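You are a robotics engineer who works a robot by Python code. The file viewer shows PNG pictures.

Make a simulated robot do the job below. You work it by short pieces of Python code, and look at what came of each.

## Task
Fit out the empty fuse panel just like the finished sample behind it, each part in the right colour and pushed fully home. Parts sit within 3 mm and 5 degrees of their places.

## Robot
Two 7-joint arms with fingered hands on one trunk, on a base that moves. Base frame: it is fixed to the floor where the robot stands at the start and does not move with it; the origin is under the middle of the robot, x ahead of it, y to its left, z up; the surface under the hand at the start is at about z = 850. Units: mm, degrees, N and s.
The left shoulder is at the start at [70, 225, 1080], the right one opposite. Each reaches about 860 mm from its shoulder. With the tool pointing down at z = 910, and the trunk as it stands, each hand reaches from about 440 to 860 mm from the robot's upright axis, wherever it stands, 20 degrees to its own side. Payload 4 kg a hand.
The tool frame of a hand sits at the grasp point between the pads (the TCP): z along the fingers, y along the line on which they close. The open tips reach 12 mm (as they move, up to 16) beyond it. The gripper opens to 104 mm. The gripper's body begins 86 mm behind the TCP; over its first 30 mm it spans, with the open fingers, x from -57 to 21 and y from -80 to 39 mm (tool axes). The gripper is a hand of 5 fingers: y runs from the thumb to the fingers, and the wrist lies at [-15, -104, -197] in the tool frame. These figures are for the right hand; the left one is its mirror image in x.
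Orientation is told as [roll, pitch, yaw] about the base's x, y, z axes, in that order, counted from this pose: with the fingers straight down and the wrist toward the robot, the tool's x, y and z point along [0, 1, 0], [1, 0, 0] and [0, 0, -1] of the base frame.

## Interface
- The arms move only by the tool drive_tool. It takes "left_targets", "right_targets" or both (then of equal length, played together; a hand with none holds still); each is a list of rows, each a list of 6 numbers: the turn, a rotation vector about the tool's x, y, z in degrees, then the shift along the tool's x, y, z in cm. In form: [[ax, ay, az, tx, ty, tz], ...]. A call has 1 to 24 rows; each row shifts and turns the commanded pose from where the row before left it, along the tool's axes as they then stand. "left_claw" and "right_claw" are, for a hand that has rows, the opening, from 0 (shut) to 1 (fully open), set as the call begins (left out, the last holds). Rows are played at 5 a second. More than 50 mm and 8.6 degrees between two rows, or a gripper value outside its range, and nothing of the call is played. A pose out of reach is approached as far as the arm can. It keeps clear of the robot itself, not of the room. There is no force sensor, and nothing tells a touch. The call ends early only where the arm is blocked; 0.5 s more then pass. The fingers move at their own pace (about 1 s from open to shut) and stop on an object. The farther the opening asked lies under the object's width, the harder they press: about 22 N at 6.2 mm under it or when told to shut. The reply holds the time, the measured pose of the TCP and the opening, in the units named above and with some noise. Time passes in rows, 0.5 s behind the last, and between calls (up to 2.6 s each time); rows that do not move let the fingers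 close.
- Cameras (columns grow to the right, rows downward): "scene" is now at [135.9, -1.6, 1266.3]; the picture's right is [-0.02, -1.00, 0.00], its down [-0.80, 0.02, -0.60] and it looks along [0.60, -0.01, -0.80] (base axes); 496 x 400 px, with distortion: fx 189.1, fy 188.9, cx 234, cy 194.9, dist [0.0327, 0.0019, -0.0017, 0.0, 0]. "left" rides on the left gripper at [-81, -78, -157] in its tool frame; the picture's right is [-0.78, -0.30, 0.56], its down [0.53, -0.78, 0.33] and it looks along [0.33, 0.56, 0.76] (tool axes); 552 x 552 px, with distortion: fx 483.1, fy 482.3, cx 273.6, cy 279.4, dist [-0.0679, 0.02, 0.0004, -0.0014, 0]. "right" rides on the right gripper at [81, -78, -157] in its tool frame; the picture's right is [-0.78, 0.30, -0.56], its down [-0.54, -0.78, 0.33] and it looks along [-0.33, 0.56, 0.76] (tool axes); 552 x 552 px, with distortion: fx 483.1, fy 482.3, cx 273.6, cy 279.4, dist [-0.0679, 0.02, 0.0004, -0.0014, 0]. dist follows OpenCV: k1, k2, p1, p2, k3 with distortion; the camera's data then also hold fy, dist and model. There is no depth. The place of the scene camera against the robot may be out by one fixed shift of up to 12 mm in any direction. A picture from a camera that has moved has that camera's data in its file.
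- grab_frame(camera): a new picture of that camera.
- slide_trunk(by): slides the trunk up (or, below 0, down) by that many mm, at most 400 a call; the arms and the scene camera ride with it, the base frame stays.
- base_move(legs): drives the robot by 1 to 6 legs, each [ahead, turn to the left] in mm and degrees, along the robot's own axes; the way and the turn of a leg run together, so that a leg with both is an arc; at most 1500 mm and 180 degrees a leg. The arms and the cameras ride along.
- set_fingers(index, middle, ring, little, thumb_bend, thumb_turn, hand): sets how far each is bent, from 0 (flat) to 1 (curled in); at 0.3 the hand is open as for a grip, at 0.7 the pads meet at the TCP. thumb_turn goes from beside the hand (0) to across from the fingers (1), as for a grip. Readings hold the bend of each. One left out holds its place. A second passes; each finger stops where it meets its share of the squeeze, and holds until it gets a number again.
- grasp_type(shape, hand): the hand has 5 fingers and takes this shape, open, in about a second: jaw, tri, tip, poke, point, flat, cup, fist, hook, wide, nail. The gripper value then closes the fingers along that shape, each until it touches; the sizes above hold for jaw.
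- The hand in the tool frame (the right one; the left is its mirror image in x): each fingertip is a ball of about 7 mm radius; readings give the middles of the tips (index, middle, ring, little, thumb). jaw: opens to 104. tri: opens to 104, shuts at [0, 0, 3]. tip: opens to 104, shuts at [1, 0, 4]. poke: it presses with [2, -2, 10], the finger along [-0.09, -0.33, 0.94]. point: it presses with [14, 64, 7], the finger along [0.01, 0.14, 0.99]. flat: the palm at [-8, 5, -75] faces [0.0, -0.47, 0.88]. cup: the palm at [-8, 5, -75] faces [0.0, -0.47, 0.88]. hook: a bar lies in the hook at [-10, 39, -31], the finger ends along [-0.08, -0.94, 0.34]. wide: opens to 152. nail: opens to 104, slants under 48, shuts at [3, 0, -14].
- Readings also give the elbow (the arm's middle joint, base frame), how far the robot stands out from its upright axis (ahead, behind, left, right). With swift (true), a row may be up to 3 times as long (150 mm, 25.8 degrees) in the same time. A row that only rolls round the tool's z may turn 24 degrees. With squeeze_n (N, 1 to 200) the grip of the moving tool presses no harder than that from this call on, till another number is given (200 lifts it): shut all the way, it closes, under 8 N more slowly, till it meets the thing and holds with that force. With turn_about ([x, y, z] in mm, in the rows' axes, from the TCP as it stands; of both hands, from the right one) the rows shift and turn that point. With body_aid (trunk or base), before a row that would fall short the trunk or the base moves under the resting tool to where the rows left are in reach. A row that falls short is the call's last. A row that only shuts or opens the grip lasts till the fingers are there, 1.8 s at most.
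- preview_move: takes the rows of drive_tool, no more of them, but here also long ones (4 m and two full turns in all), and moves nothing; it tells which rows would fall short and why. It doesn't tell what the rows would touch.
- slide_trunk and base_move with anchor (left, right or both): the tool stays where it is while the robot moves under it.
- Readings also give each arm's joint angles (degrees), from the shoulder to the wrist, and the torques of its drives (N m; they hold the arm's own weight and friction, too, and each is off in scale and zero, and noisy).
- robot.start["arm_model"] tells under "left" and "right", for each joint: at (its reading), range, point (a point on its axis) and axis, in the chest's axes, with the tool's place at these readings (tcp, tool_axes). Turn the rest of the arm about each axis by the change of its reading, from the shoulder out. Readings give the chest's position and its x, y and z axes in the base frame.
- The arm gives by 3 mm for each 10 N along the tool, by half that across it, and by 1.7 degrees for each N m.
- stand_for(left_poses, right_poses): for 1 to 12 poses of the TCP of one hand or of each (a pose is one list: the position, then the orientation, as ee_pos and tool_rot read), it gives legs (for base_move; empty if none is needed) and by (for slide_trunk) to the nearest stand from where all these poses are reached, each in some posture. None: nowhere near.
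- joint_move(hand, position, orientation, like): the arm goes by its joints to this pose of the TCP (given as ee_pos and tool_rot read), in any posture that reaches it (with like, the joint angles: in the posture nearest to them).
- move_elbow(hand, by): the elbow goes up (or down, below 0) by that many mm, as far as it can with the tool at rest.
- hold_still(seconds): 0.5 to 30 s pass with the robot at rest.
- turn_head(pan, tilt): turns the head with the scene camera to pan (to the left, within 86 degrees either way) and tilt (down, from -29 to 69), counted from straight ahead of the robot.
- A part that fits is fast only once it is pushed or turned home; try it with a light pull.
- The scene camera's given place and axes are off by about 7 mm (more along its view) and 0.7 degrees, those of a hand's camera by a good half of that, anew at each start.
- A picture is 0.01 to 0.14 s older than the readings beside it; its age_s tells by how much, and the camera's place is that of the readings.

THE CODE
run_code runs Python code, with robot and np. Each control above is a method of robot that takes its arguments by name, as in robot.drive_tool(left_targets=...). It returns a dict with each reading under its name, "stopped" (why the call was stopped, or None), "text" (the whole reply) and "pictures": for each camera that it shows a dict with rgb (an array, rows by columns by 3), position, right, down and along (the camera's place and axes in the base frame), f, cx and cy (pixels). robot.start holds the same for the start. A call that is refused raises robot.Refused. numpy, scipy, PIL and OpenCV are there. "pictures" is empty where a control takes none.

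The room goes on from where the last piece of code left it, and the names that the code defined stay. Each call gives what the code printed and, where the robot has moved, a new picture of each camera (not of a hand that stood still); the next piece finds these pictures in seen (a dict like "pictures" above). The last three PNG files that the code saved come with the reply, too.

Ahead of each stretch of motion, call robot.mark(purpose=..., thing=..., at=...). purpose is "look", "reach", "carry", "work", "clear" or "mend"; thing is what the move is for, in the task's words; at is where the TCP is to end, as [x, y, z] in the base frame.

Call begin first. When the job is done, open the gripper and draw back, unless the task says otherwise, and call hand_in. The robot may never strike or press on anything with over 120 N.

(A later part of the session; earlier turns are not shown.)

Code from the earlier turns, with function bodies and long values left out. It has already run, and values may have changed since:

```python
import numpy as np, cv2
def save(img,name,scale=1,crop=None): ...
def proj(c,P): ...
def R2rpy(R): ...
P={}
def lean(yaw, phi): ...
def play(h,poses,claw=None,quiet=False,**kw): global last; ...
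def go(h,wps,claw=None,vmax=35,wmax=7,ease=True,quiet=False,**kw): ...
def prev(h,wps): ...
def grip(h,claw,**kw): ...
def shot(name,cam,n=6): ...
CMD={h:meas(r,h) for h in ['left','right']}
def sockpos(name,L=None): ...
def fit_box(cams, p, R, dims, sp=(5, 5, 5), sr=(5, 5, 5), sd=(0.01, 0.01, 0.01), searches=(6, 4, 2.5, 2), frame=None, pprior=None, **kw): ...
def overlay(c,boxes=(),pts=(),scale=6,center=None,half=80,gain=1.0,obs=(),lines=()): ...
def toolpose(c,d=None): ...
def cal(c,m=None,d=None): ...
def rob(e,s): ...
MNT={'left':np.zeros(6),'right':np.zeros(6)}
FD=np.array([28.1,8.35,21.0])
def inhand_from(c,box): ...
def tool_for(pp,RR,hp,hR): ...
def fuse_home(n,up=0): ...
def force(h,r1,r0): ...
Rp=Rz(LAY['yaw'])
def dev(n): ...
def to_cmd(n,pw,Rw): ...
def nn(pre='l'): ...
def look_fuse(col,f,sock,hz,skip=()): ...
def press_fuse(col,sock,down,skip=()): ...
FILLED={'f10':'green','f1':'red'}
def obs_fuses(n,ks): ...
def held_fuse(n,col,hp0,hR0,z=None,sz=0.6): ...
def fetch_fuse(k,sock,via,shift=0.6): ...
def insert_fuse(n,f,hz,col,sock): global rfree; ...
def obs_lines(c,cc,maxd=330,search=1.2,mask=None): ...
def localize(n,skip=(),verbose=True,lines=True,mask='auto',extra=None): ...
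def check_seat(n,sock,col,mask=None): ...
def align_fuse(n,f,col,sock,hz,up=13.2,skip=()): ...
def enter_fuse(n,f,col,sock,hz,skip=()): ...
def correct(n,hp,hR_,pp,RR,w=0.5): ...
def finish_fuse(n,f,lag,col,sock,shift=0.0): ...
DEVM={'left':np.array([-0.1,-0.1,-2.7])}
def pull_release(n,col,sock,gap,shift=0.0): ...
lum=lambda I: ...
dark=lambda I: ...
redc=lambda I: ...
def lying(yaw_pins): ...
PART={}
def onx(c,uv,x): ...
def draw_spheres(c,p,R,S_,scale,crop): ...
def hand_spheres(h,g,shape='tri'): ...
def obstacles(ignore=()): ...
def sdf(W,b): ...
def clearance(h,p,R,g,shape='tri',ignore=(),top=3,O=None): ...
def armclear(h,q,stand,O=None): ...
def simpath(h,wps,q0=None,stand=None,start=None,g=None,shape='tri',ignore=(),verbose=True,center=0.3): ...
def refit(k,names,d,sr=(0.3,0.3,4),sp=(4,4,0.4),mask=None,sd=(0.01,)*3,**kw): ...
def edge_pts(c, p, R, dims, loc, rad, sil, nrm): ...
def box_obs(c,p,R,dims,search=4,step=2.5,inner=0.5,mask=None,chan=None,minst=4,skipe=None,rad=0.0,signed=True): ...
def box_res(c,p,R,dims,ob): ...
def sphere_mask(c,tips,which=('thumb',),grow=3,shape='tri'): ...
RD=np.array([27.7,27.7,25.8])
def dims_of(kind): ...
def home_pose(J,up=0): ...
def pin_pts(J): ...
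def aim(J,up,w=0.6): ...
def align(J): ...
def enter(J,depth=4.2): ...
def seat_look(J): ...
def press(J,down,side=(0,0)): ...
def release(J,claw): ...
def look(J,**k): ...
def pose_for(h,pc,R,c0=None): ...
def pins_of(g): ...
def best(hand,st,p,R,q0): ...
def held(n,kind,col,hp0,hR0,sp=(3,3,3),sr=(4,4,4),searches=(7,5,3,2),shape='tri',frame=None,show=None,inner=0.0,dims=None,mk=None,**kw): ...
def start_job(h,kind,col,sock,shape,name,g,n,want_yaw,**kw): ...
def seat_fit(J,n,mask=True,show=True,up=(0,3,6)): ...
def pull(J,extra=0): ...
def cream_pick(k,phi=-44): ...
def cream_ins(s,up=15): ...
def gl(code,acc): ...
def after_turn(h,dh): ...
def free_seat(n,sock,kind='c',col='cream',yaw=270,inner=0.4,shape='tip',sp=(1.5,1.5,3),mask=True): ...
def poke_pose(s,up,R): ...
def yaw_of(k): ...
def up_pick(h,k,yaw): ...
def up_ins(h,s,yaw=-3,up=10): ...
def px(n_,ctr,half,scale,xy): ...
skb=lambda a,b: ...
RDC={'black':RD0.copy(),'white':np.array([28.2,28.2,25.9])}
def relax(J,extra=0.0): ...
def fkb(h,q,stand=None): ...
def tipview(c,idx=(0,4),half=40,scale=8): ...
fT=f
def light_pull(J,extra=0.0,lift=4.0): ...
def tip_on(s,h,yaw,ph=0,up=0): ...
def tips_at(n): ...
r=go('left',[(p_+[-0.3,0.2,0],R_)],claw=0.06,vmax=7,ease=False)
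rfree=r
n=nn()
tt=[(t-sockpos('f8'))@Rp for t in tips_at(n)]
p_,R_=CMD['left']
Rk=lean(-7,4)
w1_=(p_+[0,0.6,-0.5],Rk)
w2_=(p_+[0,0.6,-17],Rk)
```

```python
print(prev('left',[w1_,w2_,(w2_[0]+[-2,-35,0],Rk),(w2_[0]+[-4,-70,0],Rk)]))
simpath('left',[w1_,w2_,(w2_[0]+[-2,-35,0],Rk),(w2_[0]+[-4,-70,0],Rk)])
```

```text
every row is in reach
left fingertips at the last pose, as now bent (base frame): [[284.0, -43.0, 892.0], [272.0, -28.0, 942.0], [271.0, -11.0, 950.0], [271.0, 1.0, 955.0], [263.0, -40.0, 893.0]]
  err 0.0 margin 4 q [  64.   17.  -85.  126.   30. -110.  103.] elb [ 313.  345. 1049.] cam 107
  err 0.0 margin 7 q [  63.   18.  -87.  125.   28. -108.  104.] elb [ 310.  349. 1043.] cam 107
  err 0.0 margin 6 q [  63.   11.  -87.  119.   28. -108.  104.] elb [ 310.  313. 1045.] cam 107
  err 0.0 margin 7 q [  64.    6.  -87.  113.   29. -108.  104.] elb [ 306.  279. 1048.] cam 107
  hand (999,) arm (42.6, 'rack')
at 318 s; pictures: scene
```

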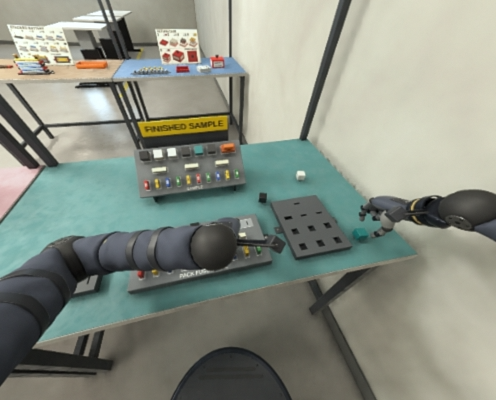

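```python
Rk=lean(-9,4)
r=play('left',[(w1_[0],lean(-13,4)),(w1_[0],Rk),(w1_[0]+[0,0,-5],Rk),(w1_[0]+[0,0,-11],Rk),(w2_[0],Rk)])
print('F',force('left',r,rfree)[0],r['left_fingertips'][0],r['left_fingertips'][4])
n=nn();shot(n,'left');localize(n,tuple(FILLED));dev(n)
tt=[(t-sockpos('f8'))@Rp for t in tips_at(n)];print(tt)
mk=sphere_mask(P[n],P[n]['tips'],('thumb','index'),2,'tip')
print(check_seat(n,'f8','blue',mk),[ '%s %.2f'%(s_,check_seat(n,s_,FILLED[s_])[0][2]) for s_ in ('f9','f10')])
save(overlay(cal(P[n]),[(*fuse_home(s_),FD) for s_ in ('f8','f9','f10')],center=(345,330),half=125,scale=5,gain=1.3),'a.png')
```

```text
t=319.4 left pos [277.8  29.8 910. ] rot [-4.8, -0.5, -8.7] dev [ 0.2 -1.  13.6] rdev [-0.9 -0.4  0.3] open 6.2 q [53.7, 16.6, -76.7, 126.2, 21.1, -111.8, 92.0] elb [283.5, 350.8, 1003.7] chestz 1189.8 stopped None
F [ 3.83  0.19 31.29] [-1.4, 9.7, 4.4] [-0.1, -11.3, 3.3]
l249 sock 1 slots 4 rms 0.07 lines 146 0.11 corr [ 0.11  0.02 -0.56  0.03  0.05  0.03]
 tool [278.23  29.06 909.72] dev [ 0.65 -1.69 13.33]
[array([ 9.88, -2.02, 27.94]), array([-10.89,   1.41,  28.75])]
(array([0.01, 0.02, 1.07]), array([-0.4,  0.6,  0.4]), 54, 0.78) ['f9 2.36', 'f10 1.08']
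at 319 s; pictures: scene, left, a.png
```

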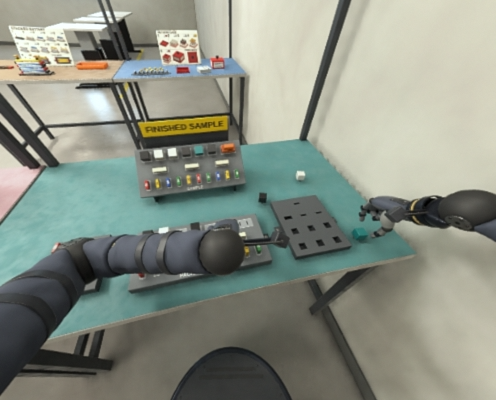

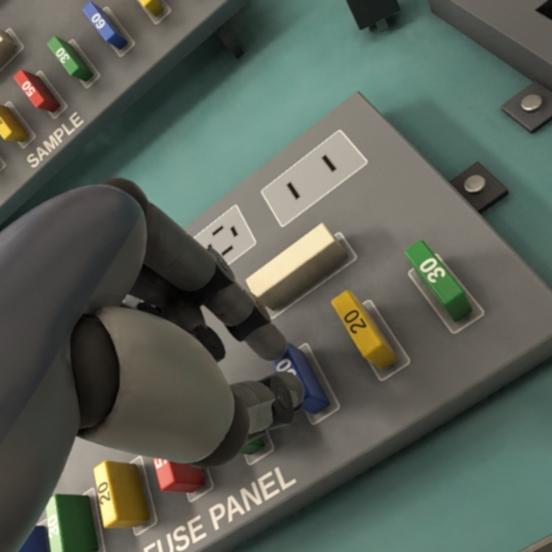

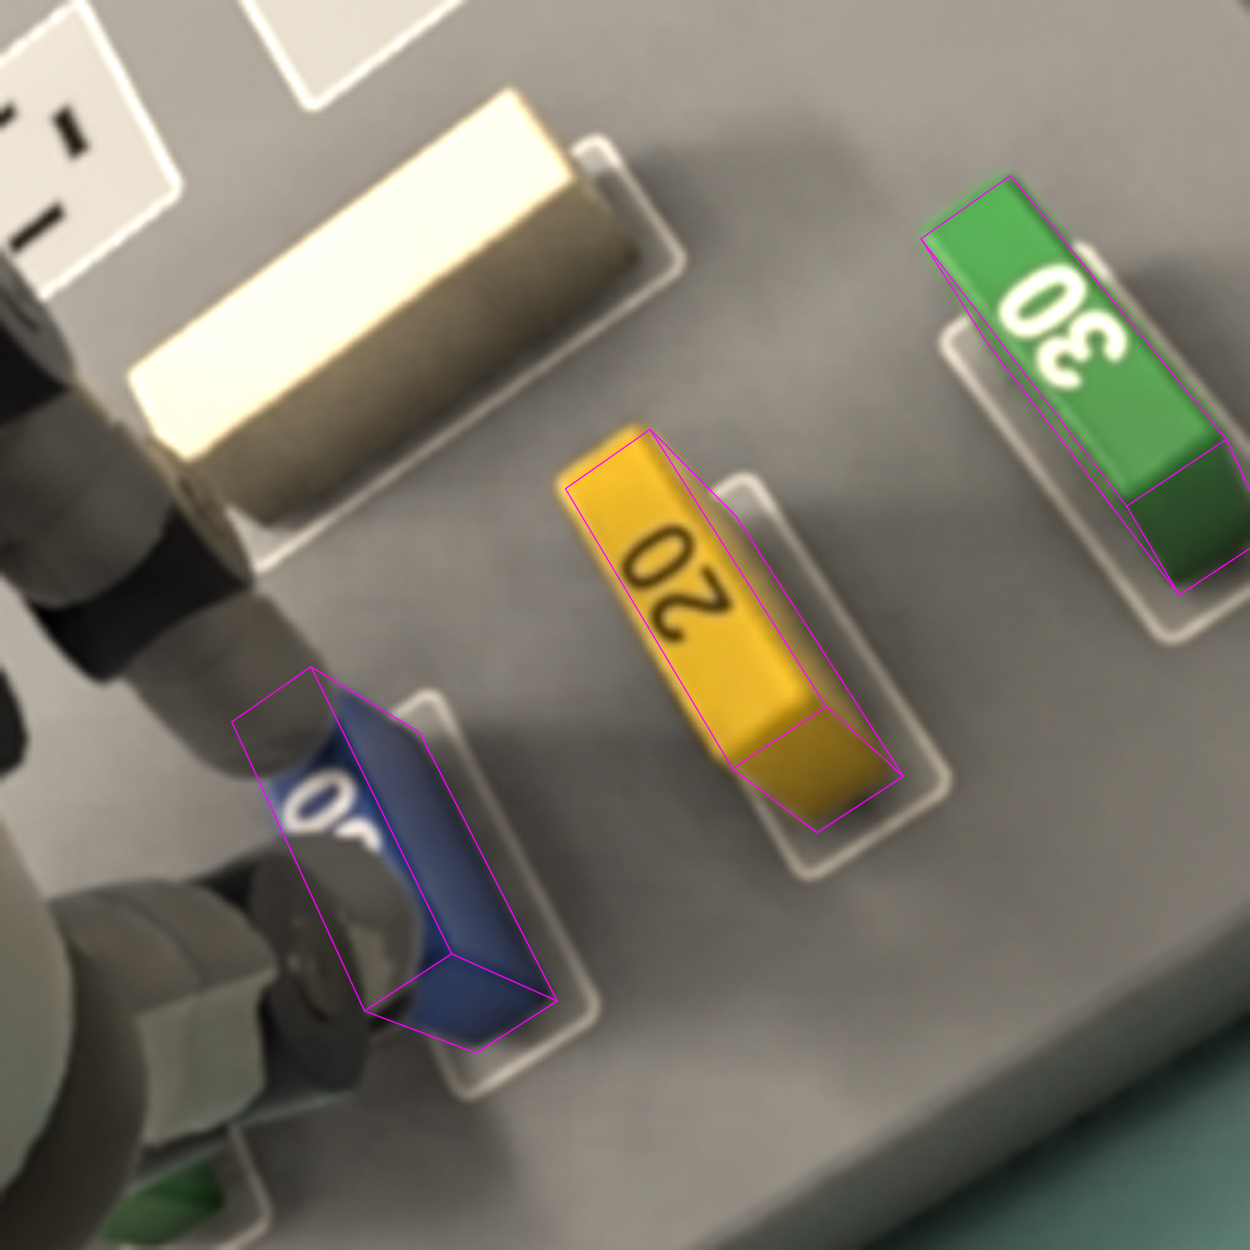

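```python
p8=np.r_[w1_[0][:2],0];dv=sockpos('f9')-sockpos('f8')+[0.3,0.3,0]
robot.mark(purpose='work',thing='yellow fuse',at=list(tip_on('f9',21,-9,4)[0]))
r=go('left',[(p8+[0,0,917],Rk),(p8+dv*0.5+[0,0,921],Rk),(p8+dv+[0,0,915.5],Rk)],vmax=14)
rfree=r
n=nn();shot(n,'left');localize(n,tuple(FILLED));dev(n)
tt=[(t-sockpos('f9'))@Rp for t in tips_at(n)];print(tt)
mid=(tt[0]+tt[1])/2
if abs(mid[1])<2.5:
    p_,R_=CMD['left'];sh=Rp@np.array([0,-mid[1]*0.8,0])
    r=play('left',[(p_+sh+[0,0,-2],Rk),(p_+sh+[0,0,-7],Rk),(p_+sh+[0,0,-13],Rk),(np.r_[(p_+sh)[:2],896.0],Rk)])
    print('F',force('left',r,rfree)[0])
    n=nn();shot(n,'left');localize(n,tuple(FILLED));dev(n)
    tt=[(t-sockpos('f9'))@Rp for t in tips_at(n)];print(tt)
    mk=sphere_mask(P[n],P[n]['tips'],('thumb','index'),2,'tip')
    print(check_seat(n,'f9','yellow',mk),[ '%s %.2f'%(s_,check_seat(n,s_,FILLED[s_])[0][2]) for s_ in ('f10',)])
    save(overlay(cal(P[n]),[(*fuse_home(s_),FD) for s_ in ('f9','f10')],center=(345,330),half=125,scale=5,gain=1.3),'a.png')
```

```text
t=320.9 left pos [276.   -5.4 914.3] rot [-4.0, 0.1, -8.9] dev [ 0.  -1.5 -1.2] rdev [0.  0.1 0.1] open 5.5 q [59.9, 10.8, -80.3, 120.4, 26.3, -111.4, 96.5] elb [297.7, 314.3, 1025.5] chestz 1191.1 stopped None
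l250 sock 1 slots 2 rms 0.09 lines 108 0.13 corr [0.66 0.51 0.34 0.01 0.03 0.02]
 tool [276.86  -5.8  915.12] dev [ 0.88 -1.9  -0.38]
[array([10.36, -1.86, 33.2 ]), array([-10.39,   1.61,  34.26])]
t=322.2 left pos [276.9  -6.2 910.9] rot [-4.8, -0.5, -8.8] dev [ 0.9 -2.4 14.9] rdev [-0.9 -0.4  0.2] open 6.6 q [62.0, 11.7, -83.5, 120.1, 27.1, -108.6, 99.7] elb [303.4, 319.6, 1038.2] chestz 1190.6 stopped None
F [ 1.93  0.54 30.27]
l251 sock 1 slots 2 rms 0.08 lines 103 0.12 corr [-0.23  0.44 -0.7   0.    0.06  0.02]
 tool [276.3   -6.62 909.7 ] dev [ 0.32 -2.83 13.7 ]
[array([11.31, -1.59, 28.11]), array([-10.88,   0.69,  28.73])]
(array([ 0.08, -0.07,  0.4 ]), array([ 0.5, -0. ,  0.1]), 59, 0.95) ['f10 1.69']
at 322 s; pictures: scene, left, a.png
```

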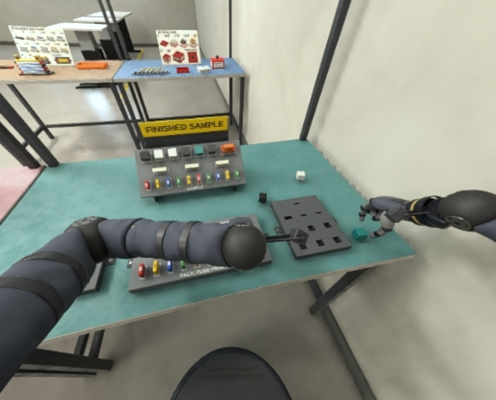

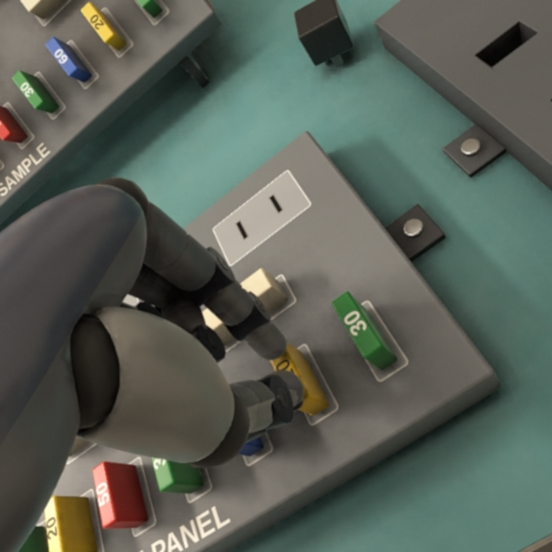

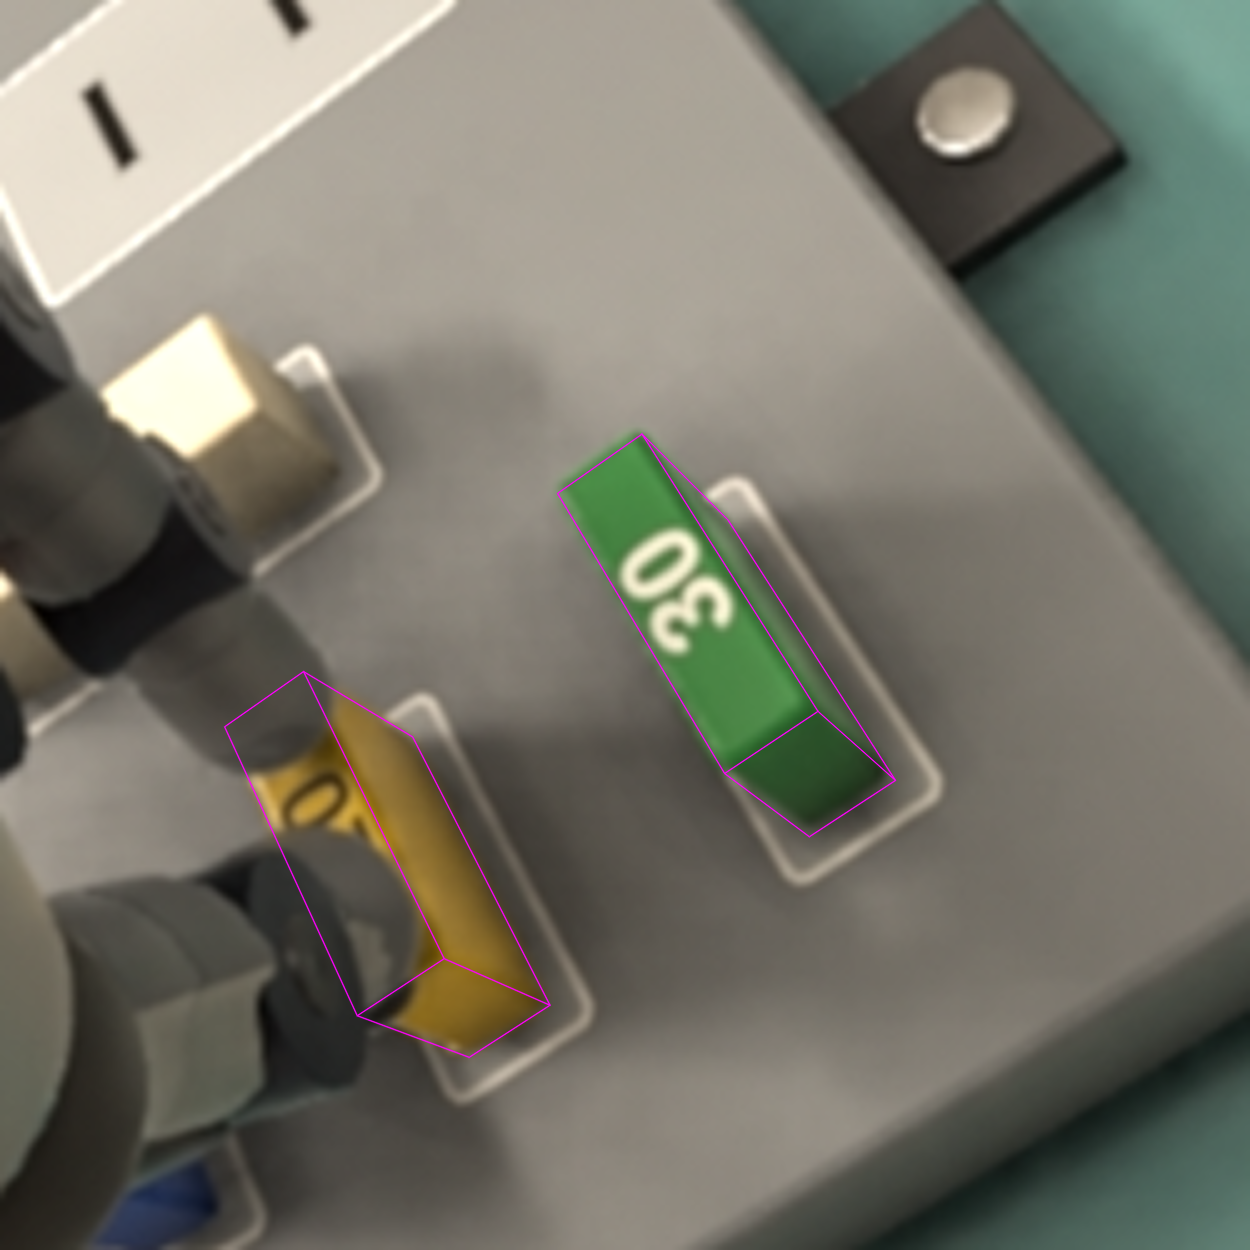

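```python
def press_top(s_from,s_to,col,name):
    p0_=np.r_[CMD['left'][0][:2],0];dv=sockpos(s_to)-sockpos(s_from)
    robot.mark(purpose='work',thing=name,at=list(tip_on(s_to,21,-9,4)[0]))
    r0_=go('left',[(p0_+[0,0,917],Rk),(p0_+dv*0.5+[0,0,921],Rk),(p0_+dv+[0,0,915.5],Rk)],vmax=14)
    n=nn();shot(n,'left');localize(n,tuple(FILLED));dev(n)
    tt=[(t-sockpos(s_to))@Rp for t in tips_at(n)];print(tt)
    mk=sphere_mask(P[n],P[n]['tips'],('thumb','index'),2,'tip');print('before',check_seat(n,s_to,col,mk))
    mid=(tt[0]+tt[1])/2
    if abs(mid[1])<2.5:
        p_,R_=CMD['left'];sh=Rp@np.array([0,-mid[1]*0.8,0])
        r=play('left',[(p_+sh+[0,0,-2],Rk),(p_+sh+[0,0,-7],Rk),(p_+sh+[0,0,-13],Rk),(np.r_[(p_+sh)[:2],896.0],Rk)])
        print('F',force('left',r,r0_)[0])
        n=nn();shot(n,'left');localize(n,tuple(FILLED));dev(n)
        mk=sphere_mask(P[n],P[n]['tips'],('thumb','index'),2,'tip');print('after',check_seat(n,s_to,col,mk))
    return n
for n_,s_ in (('l248','f8'),('l249','f8'),('l250','f9'),('l251','f9')):
    mk=sphere_mask(P[n_],P[n_]['tips'],('thumb','index'),2,'tip');print(n_,s_,check_seat(n_,s_,FILLED[s_],mk))
n=press_top('f9','f10','green','green fuse')
```

```text
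l248 f8 (array([ 0.05, -0.04,  1.18]), array([ 0.6, -0.4,  0.4]), 65, 1.0)
l249 f8 (array([0.01, 0.02, 1.07]), array([-0.4,  0.6,  0.4]), 54, 0.78)
l250 f9 (array([-0.02,  0.08,  3.02]), array([-1.2,  1.3,  0.4]), 67, 0.91)
l251 f9 (array([ 0.08, -0.07,  0.4 ]), array([ 0.5, -0. ,  0.1]), 59, 0.95)
t=323.8 left pos [274.4 -41.  915.5] rot [-4.1, 0.2, -8.8] dev [ 0.3 -2.3  0. ] rdev [-0.1  0.2  0.2] open 4.4 q [69.1, 6.0, -87.7, 113.9, 33.8, -106.3, 104.6] elb [317.0, 282.2, 1074.6] chestz 1189.5 stopped None
l252 sock 0 slots 1 rms 0.28 lines 65 0.16 corr [ 1.08  0.42 -0.45  0.02  0.    0.02]
 tool [275.19 -40.42 914.95] dev [ 1.11 -1.67 -0.55]
[array([10.57, -1.65, 33.94]), array([-10.18,   1.94,  34.1 ])]
before (array([0.03, 0.01, 2.29]), array([-0.8,  0.9,  0.6]), 67, 0.85)
t=325.1 left pos [274.4 -42.2 910.2] rot [-4.9, -0.6, -8.8] dev [ 0.3 -3.3 14.2] rdev [-1.  -0.5  0.2] open 8.4 q [68.2, 6.3, -88.4, 113.7, 31.8, -105.2, 104.9] elb [313.0, 280.9, 1066.6] chestz 1189.4 stopped None
F [ 4.74  0.69 31.7 ]
l253 sock 0 slots 1 rms 0.24 lines 60 0.12 corr [ 0.5   0.73 -0.28 -0.03 -0.01  0.08]
 tool [275.37 -41.32 909.46] dev [ 1.29 -2.45 13.46]
after (array([ 0.07, -0.07,  1.48]), array([-0.4,  0.2,  0.2]), 42, 0.79)
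at 325 s; pictures: scene, left
```

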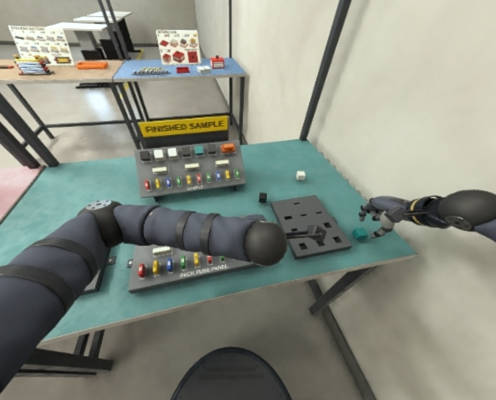

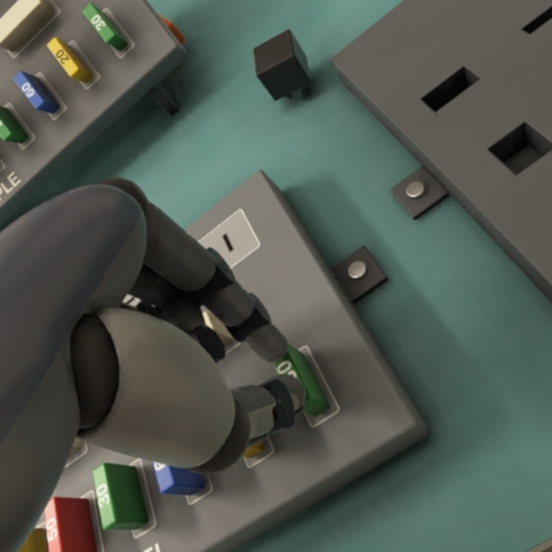

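```python
p_,R_=CMD['left']
park=(np.array([350,390,990.]),lean(-75,25))
wps=[(np.r_[p_[:2],925.],R_),(np.array([292,30,942.]),lean(-42,14)),(np.array([330,135,938.]),lean(-88,38))]
simpath('left',wps[1:]+[park],start=wps[0],g=0.1,shape='tip')
robot.mark(purpose='clear',thing='green fuse',at=list(park[0]))
r=go('left',wps,claw=0.3)
n=nn();shot(n,'left');localize(n,tuple(FILLED));dev(n);NV=n
def row_seats(n_):
    row=[]
    for i in range(1,11):
        s_='f%d'%i;uv=proj(cal(P[n_]),[fuse_home(s_)[0]])[0]
        if (uv>25).all() and (uv<520).all():
            q=check_seat(n_,s_,FILLED[s_]);row.append('%s %.2f'%(s_,q[0][2]))
    print(n_,row)
row_seats(n);row_seats('l206');row_seats('l205')
free_seat(n,'c3',sp=(0.25,0.25,3));free_seat(n,'c2',sp=(0.25,0.25,3));
```

```text
err 0.0 margin 15 q [ 71.  36. -82. 127.  47. -68.  70.] elb [ 309.  451. 1101.] cam 107
  err 0.0 margin 19 q [ 67.  45. -75.  92. 123. -72. -25.] elb [ 285.  501. 1098.] cam 102
  err 0.0 margin 34 q [ 64.  85. -67. 100. 130. -78. -43.] elb [ 135.  647. 1176.] cam 87
  hand (21.1, 'f10', 'index0') arm (115.3, 'f1')
t=329.1 left pos [328.7 132.9 936.3] rot [-37.8, -0.1, -87.8] dev [-1.3 -2.1 -1.7] rdev [-0.1 -0.2  0.2] open 32.8 q [65.5, 45.4, -73.5, 93.3, 121.7, -72.2, -23.5] elb [286.0, 501.0, 1092.0] chestz 1189.1 stopped None
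l254 sock 0 slots 1 rms 0.1 lines 133 0.09 corr [-0.04  0.25  0.21  0.02 -0.04 -0.03]
 tool [329.27 132.87 936.92] dev [-0.73 -2.13 -1.08]
l254 ['f4 -0.36', 'f5 0.36', 'f6 0.65', 'f7 0.65', 'f8 0.74', 'f9 0.67', 'f10 0.86']
l206 ['f4 -0.40', 'f5 0.05', 'f6 0.44', 'f7 0.56', 'f8 1.16', 'f9 1.42', 'f10 0.76']
l205 ['f4 -0.20', 'f5 0.21', 'f6 0.38', 'f7 0.45', 'f8 1.12', 'f9 1.40', 'f10 0.56']
l254 c3 [-0.24  0.04  0.27] [ 0.  -0.2  0.8] 75 0.85 [0.16 0.25 0.31] tool [  4.68 129.51  59.32] meas [  4.11 129.54  58.7 ] corr [-0.04  0.25  0.21]
l254 c2 [ 0.02  0.02 -0.19] [0.8 0.8 1.4] 96 0.91 [0.16 0.23 0.52] tool [-1.3  19.68 59.32] meas [-1.87 19.71 58.7 ] corr [-0.04  0.25  0.21]
at 329 s; pictures: scene, left
```

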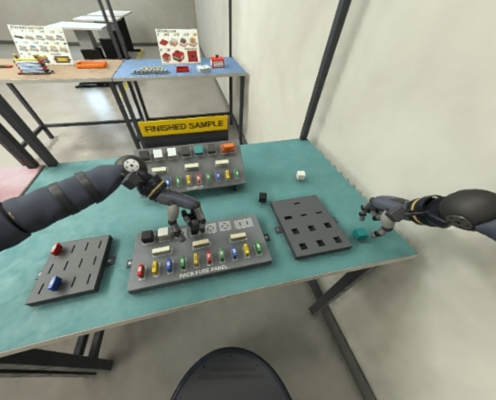

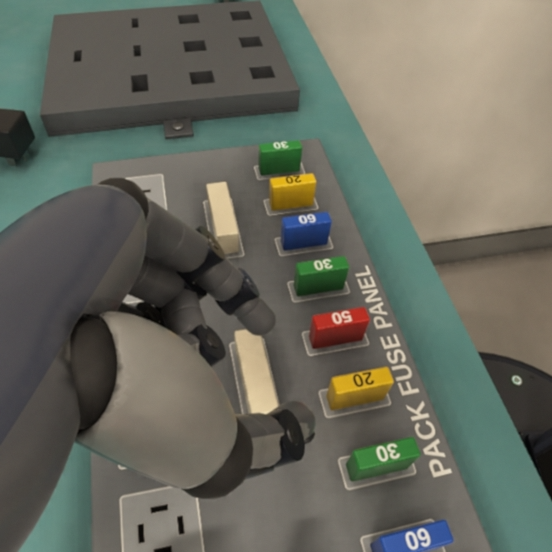

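```python
r=go('left',[(np.array([340,250,975.]),lean(-83,33)),park],claw=0.6)
nl=nn();shot(nl,'left')
n=nn('r');shot(n,'right');NT2=n
RDC['teal']=np.array([28,28,25.9]);RD[:]=RDC['teal']
c=P[n];cc=cal(c);mk=sphere_mask(c,c['tips'],('thumb',),3,'tip')
f=fit_box([cc],fT['p'],fT['R'],RD,sp=(3,3,1.5),sr=(0.3,0.3,3),chan=None,searches=(6,4,2.5,1.5),step=2,rad=1.6,inner=0.3,minst=2.0,mask=mk)
yw=np.degrees(np.arctan2(f['R'][1,0],f['R'][0,0]));print(f['p'],yw,f['n'],f['inl'],toolpose(c)[0],CMD['right'][0])
fT=f
# the right mount shows the fingertips about 1.3 mm toward tool +x of their readings
CR=np.array([1.2,-0.6,3.5])
Rw=lean(yw,0)
pw,_=pose_for('right',f['p']+[0,0,2.8+0.8],Rw,CR)
pcm,Rcm=to_cmd(n,pw,Rw);print(pw,pcm,R2rpy(Rcm))
robot.mark(purpose='reach',thing='teal relay',at=list(pcm))
r=go('right',[(pcm,Rcm)],vmax=20)
n=nn('r');shot(n,'right');print(n,r['right_fingertips'])
c=P[n];cc=cal(c);mk=sphere_mask(c,c['tips'],('thumb',),3,'tip')
f=fit_box([cc],fT['p'],fT['R'],RD,sp=(2,2,1.5),sr=(0.3,0.3,1),chan=None,searches=(7,5,3,2),step=2,rad=1.6,inner=0.3,minst=2.0,mask=mk)
print(f['p'],f['n'],f['inl'],f['sd'][:6]);ih=inhand_from(c,(f['p'],f['R']));print(ih)
save(overlay(cc,[(f['p'],f['R'],RD)],half=100,scale=5,obs=f['obs'],gain=1.3),'a.png')
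```

```text
t=331.4 left pos [350.5 388.4 988.4] rot [-25.1, 0.1, -75.1] dev [ 0.5 -1.6 -1.6] rdev [ 0.1  0.1 -0.1] open 60.4 q [61.5, 84.8, -64.2, 100.2, 129.9, -78.5, -42.8] elb [136.2, 646.7, 1173.4] chestz 1188.7 stopped None
[ 244.39 -365.14  874.81] -11.28733310045427 155 0.9741935483870968 [ 245.17 -366.01  919.11] [ 245.36 -365.27  918.7 ]
[ 244.74 -366.44  881.91] [ 244.93 -365.7   881.5 ] [  0.19  -0.11 -11.18]
t=332.5 right pos [ 244.8 -367.   881.3] rot [0.3, 0.1, -11.1] dev [-0.1 -1.3 -0.2] rdev [0.2 0.2 0.1] open 42.0 q [68.3, 87.8, -88.7, 116.0, 56.0, -40.6, 40.6] elb [-150.4, -420.3, 1177.4] chestz 1188.7 stopped None
r257 [[-0.1, 26.9, 3.9], [-8.5, -4.5, -47.4], [-24.8, -7.5, -54.5], [-36.2, -7.9, -62.3], [-0.7, -29.1, 3.0]]
[ 243.9  -365.19  875.87] 194 0.845360824742268 [0.12 0.16 0.28 0.23 0.23 0.26]
(array([ 0.98, -1.77,  5.91]), array([[-0.01,  1.  ,  0.01],
       [ 1.  ,  0.01,  0.  ],
       [ 0.  ,  0.01, -1.  ]]))
at 333 s; pictures: scene, right, left, a.png
```

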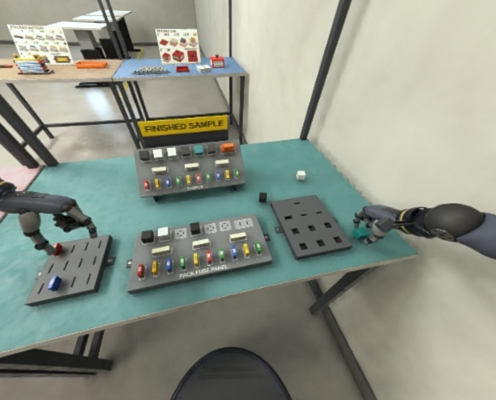

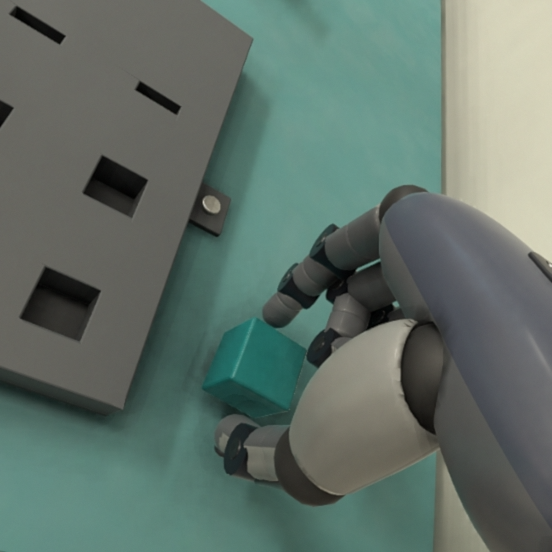

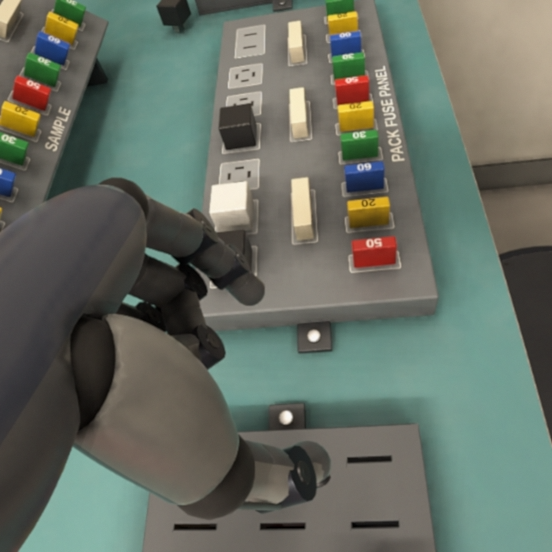

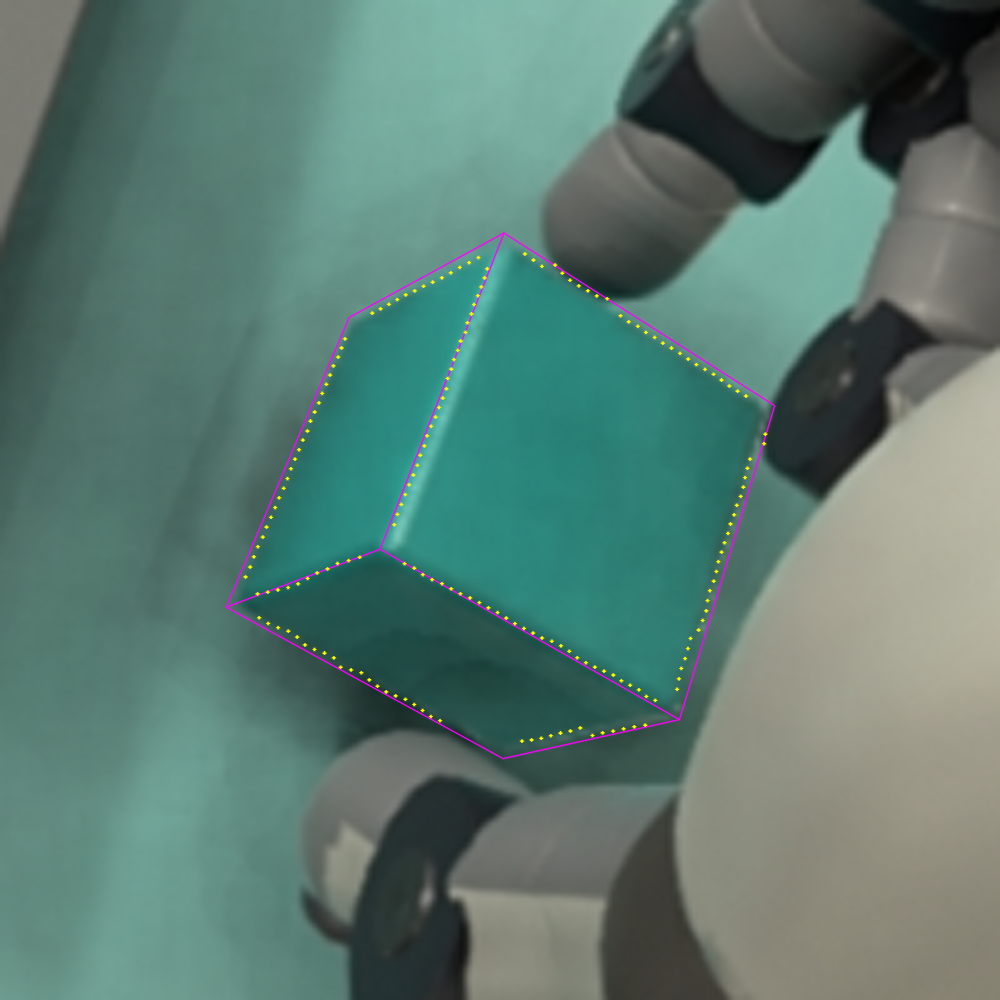

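```python
r=grip('right',0.0,squeeze_n=9);print(r['right_opening'],r['right_fingertips'])
PART['t']['gone']=True
robot.mark(purpose='carry',thing='teal relay',at=list(sockpos('r5')+[0,0,19]))
p_,R_=CMD['right']
g=dict(p=np.array([1.0,-1.2,5.7]),R=ih[1])
J=start_job('right','r','teal','r5','tip','teal relay',g,n,-3,inner=0.3,gain=1.3,sr=0.7)
DEVM['right']=np.zeros(3)
a=aim(J,22,0);print(a[0],R2rpy(a[1]))
wps=[(p_+[0,0,45],R_),(np.array([280,-260,962.]),lean(-9,0)),(np.array([366,20,962.]),lean(-4,0)),(a[0]+[0,0,18],a[1]),a]
simpath('right',wps,g=0.27,shape='tip')
print(clearance('right',a[0]-[0,0,25],a[1],0.37,'tip',top=4))
r=go('right',wps)
n=nn('r');shot(n,'right');print(n,r['right_fingertips']);NC1=n
localize(n,tuple(FILLED)+('r5',));dev(n)
```

```text
t=333.8 right pos [ 244.6 -367.   881.6] rot [0.3, 0.1, -11.1] dev [-0.3 -1.3  0.1] rdev [0.2 0.2 0.1] open 26.2 q [68.4, 87.9, -88.7, 116.0, 56.0, -40.7, 40.7] elb [-150.4, -420.3, 1177.4] chestz 1188.7 stopped None
26.2 [[1.5, 19.1, 4.0], [-8.0, -4.3, -49.2], [-24.9, -7.1, -57.6], [-36.1, -8.0, -63.2], [0.1, -20.6, 3.6]]
[382.84  76.21 918.24] [ 0.67 -0.32 -2.91]
  err 0.0 margin 26 q [ 72.  90. -85. 118.  63. -47.  36.] elb [-160. -419. 1184.] cam 107
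  err 0.0 margin 17 q [ 76.  77. -81. 127.  57. -63.  52.] elb [ -88. -424. 1169.] cam 107
  err 0.0 margin 15 q [ 79.  24. -84. 115.  45. -88.  79.] elb [ 167. -283. 1134.] cam 107
  err 0.0 margin 27 q [ 77.  15. -87. 107.  42. -86.  81.] elb [ 192. -234. 1119.] cam 107
  err 0.0 margin 30 q [ 76.  15. -89. 107.  40. -85.  82.] elb [ 190. -234. 1110.] cam 107
  hand (27.4, 'r4', 'index0') arm (10.9, 'wall')
[(4.3, 'panel', 'index0'), (23.9, 'r4', 'index1'), (27.8, 'c2', 'thumb0'), (29.5, 'table', 'index0')]
t=337.7 right pos [383.3  75.8 916.8] rot [0.6, -0.2, -2.9] dev [ 0.5 -0.4 -1.4] rdev [-0.1  0.1  0. ] open 23.9 q [78.4, 14.8, -91.0, 106.9, 41.3, -83.7, 83.5] elb [195.4, -236.5, 1121.0] chestz 1187.8 stopped None
r258 [[-0.1, 17.6, 4.5], [-7.9, -3.1, -57.3], [-24.8, -5.1, -64.6], [-37.7, -5.9, -70.3], [-1.1, -20.3, 2.9]]
r258 sock 0 slots 3 rms 0.07 lines 150 0.14 corr [ 1.17 -1.65  1.06  0.13 -0.06 -0.07]
 tool [385.1   74.24 918.33] dev [ 2.26 -1.97  0.09]
at 338 s; pictures: scene, right
```

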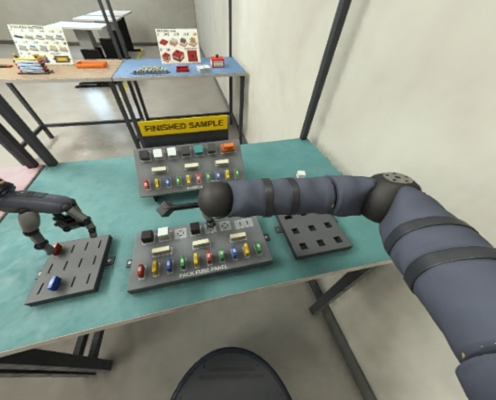

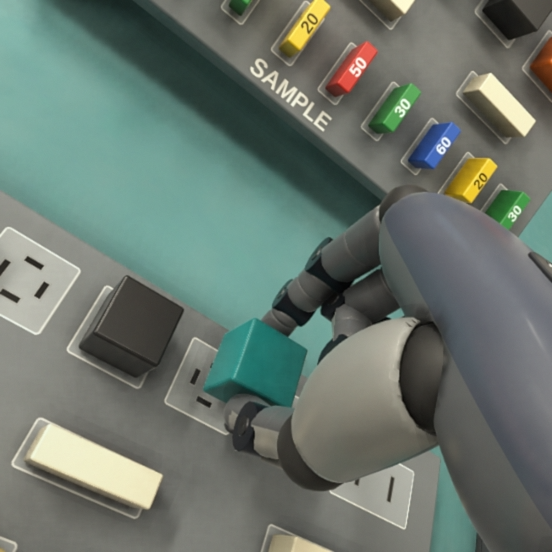

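```python
c=P[NC1];pos1=cal(c)['position'].copy();ax1=cal(c)['along'].copy()
m0=MNT['right'].copy();c['corr']=np.zeros(6)
base=cal(c)['position'].copy();Jm=[]
for i in range(3):
    MNT['right']=m0.copy();MNT['right'][i]+=1;Jm.append(cal(c)['position']-base)
Jm=np.array(Jm).T;MNT['right']=m0.copy()
dm=np.linalg.solve(Jm,np.array([0.8,-1.7,1.0]));MNT['right'][:3]+=dm;print(Jm,dm,MNT)
localize(NC1,tuple(FILLED)+('r5',));dev(NC1)
c=P['r257'];cc=cal(c);mk=sphere_mask(c,c['tips'],('thumb',),3,'tip')
f=fit_box([cc],fT['p'],fT['R'],RD,sp=(2,2,1.5),sr=(0.3,0.3,1),chan=None,searches=(7,5,3,2),step=2,rad=1.6,inner=0.3,minst=2.0,mask=mk)
print(f['p'],inhand_from(c,(f['p'],f['R']))[0])
tp_=np.array(P[NC1]['tips']);ym=(tp_[0,1]+tp_[4,1])/2;print(ym)
g=held(NC1,'r','teal',np.array([-0.5,-0.5,5.0]),ih[1],shape='tip',inner=0.3,sp=(2,1.5,2),sr=(1.5,1.5,1.5),minst=2.0)
J.update(hp=g['p'],hp0=g['p'].copy(),hR=g['R'],n=NC1)
look(J)
free_seat(J['n'],'r4','r','black',0,0.0,sp=(0.25,0.25,3));free_seat(J['n'],'c2',sp=(0.25,0.25,3));
save(tipview(P[NC1]),'b.png')
```

```text
[[ 0.05  1.    0.  ]
 [ 1.   -0.05  0.01]
 [ 0.01  0.   -1.  ]] [-1.65  0.89 -1.01] {'left': array([ 1.21, -0.69,  2.18,  0.22, -0.33,  0.27]), 'right': array([-2.46, -0.44, -3.41,  0.1 , -0.13,  0.26])}
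r258 sock 0 slots 3 rms 0.08 lines 149 0.13 corr [ 0.36  0.04  0.12  0.16 -0.05 -0.06]
 tool [384.29  75.92 917.4 ] dev [ 1.45 -0.29 -0.84]
[ 244.39 -366.93  877.  ] [-0.62 -0.96  4.78]
-1.3499999999999996
 in hand [-1.48 -0.85  5.09] [ 0.71  0.97 -1.42] n 152 inl 0.97 sd [0.16 0.18 0.33 0.43 0.4  0.35] 
r259 sock 0 slots 5 rms 0.14 lines 136 0.13 corr [ 0.34  0.01  0.2   0.19 -0.04 -0.05]
 tool [384.27  75.9  917.48] dev [ 1.43 -0.31 -0.77]
 in hand [-1.49 -0.84  5.1 ] [-0.    0.15 -0.11] n 151 inl 0.97 sd [0.05 0.05 0.27 0.41 0.37 0.24] 
 body [ 1.83 -2.72 21.8 ] rot [1.2  0.54 1.4 ] tips [ 1.56 -2.23] err 2.43 tipz 10.11
r259 r4 [ 0.19  0.05 -0.56] [0.1 0.3 0.9] 75 0.95 [0.2  0.1  0.42] tool [  0.06 -47.37  39.87] meas [ -0.9  -47.47  39.2 ] corr [0.34 0.01 0.2 ]
r259 c2 [0.23 0.42 0.24] [ 0.3 -0.6  0.3] 159 0.96 [0.12 0.19 0.53] tool [ 53.7  -37.29  39.87] meas [ 52.73 -37.39  39.2 ] corr [0.34 0.01 0.2 ]
at 338 s; pictures: a.png, b.png
```

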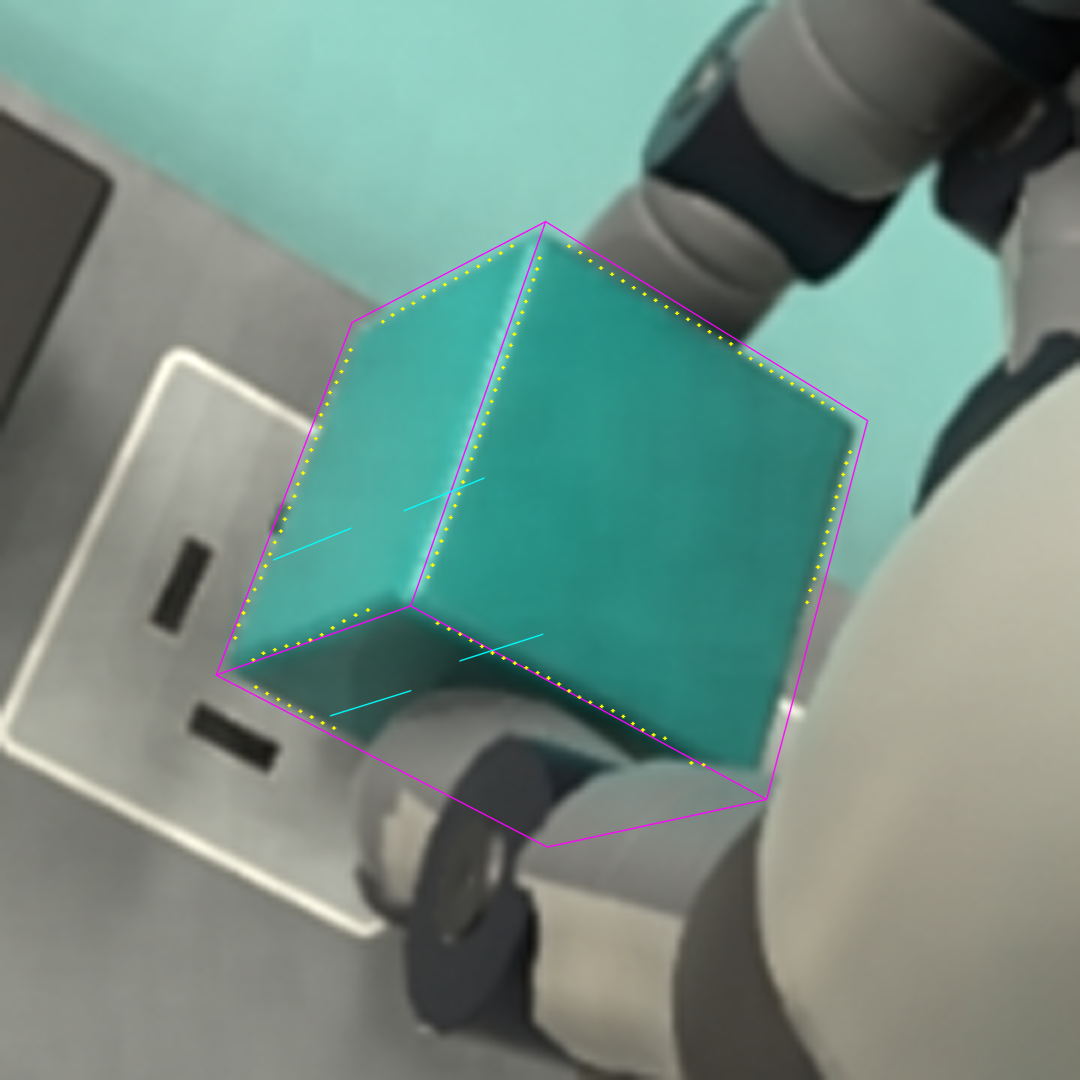

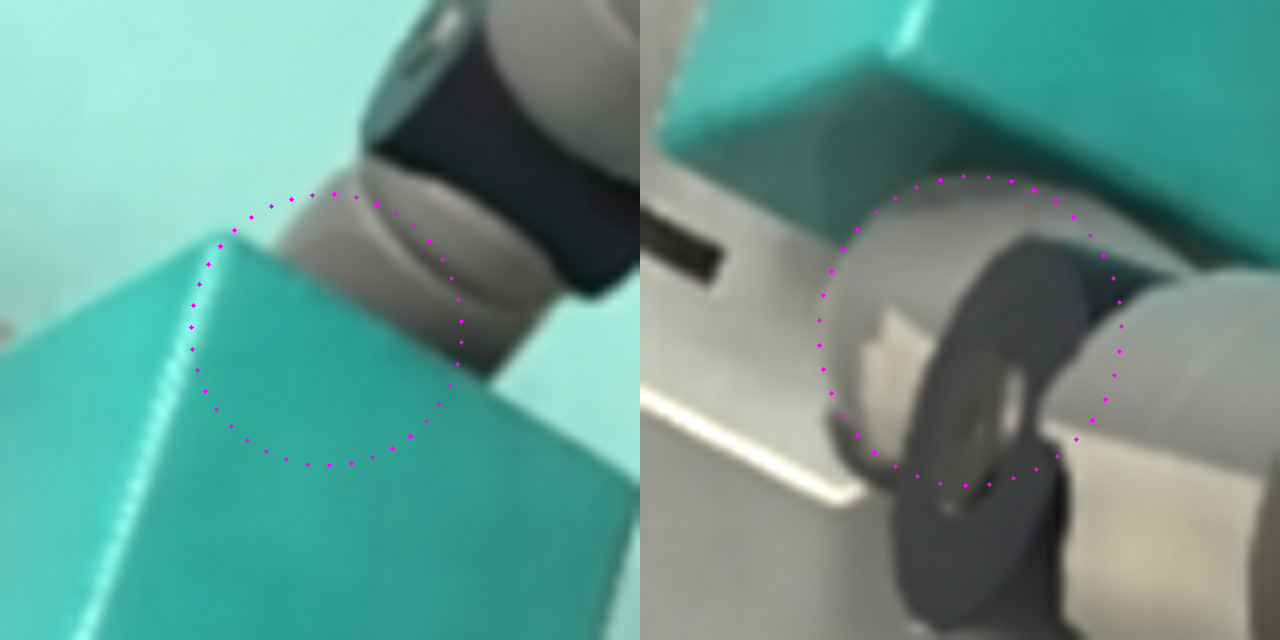

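```python
DEVM['right']=np.array([1.1,-0.2,-0.5]);J['sr']=0.5
robot.mark(purpose='work',thing='teal relay',at=list(tool_for(*home_pose(J),J['hp'],J['hR'])[0]))
align(J)
if J['err']<0.6: enter(J)
```

```text
r260 sock 0 slots 3 rms 0.11 lines 134 0.12 corr [ 0.5   0.34 -0.86  0.17 -0.05 -0.04]
 tool [382.76  79.01 909.2 ] dev [ 1.48 -0.06 -0.11]
 in hand [-1.44 -0.79  5.13] [-0.22  0.22  0.05] n 150 inl 1.0 sd [0.05 0.05 0.28 0.37 0.34 0.23] 
 body [ 0.21  0.27 13.52] rot [ 0.29 -0.21  0.07] tips [0.3 0.4] err 0.41 tipz 1.82
 F [0.33 0.04 4.68]
r261 sock 0 slots 3 rms 0.12 lines 134 0.12 corr [ 1.05  0.27 -1.48  0.19 -0.04 -0.02]
 tool [382.03  78.75 903.67] dev [ 0.81 -0.15  0.23]
 in hand [-1.57 -0.52  4.91] [-0.29  0.31  0.28] n 145 inl 0.99 sd [0.05 0.05 0.28 0.37 0.32 0.24] 
 body [-0.21 -0.17  8.21] rot [ 0.59 -0.69 -0.19] tips [0.07 0.1 ] err 0.13 tipz -3.48
 lag 0.34
at 340 s; pictures: scene, right, a.png
```

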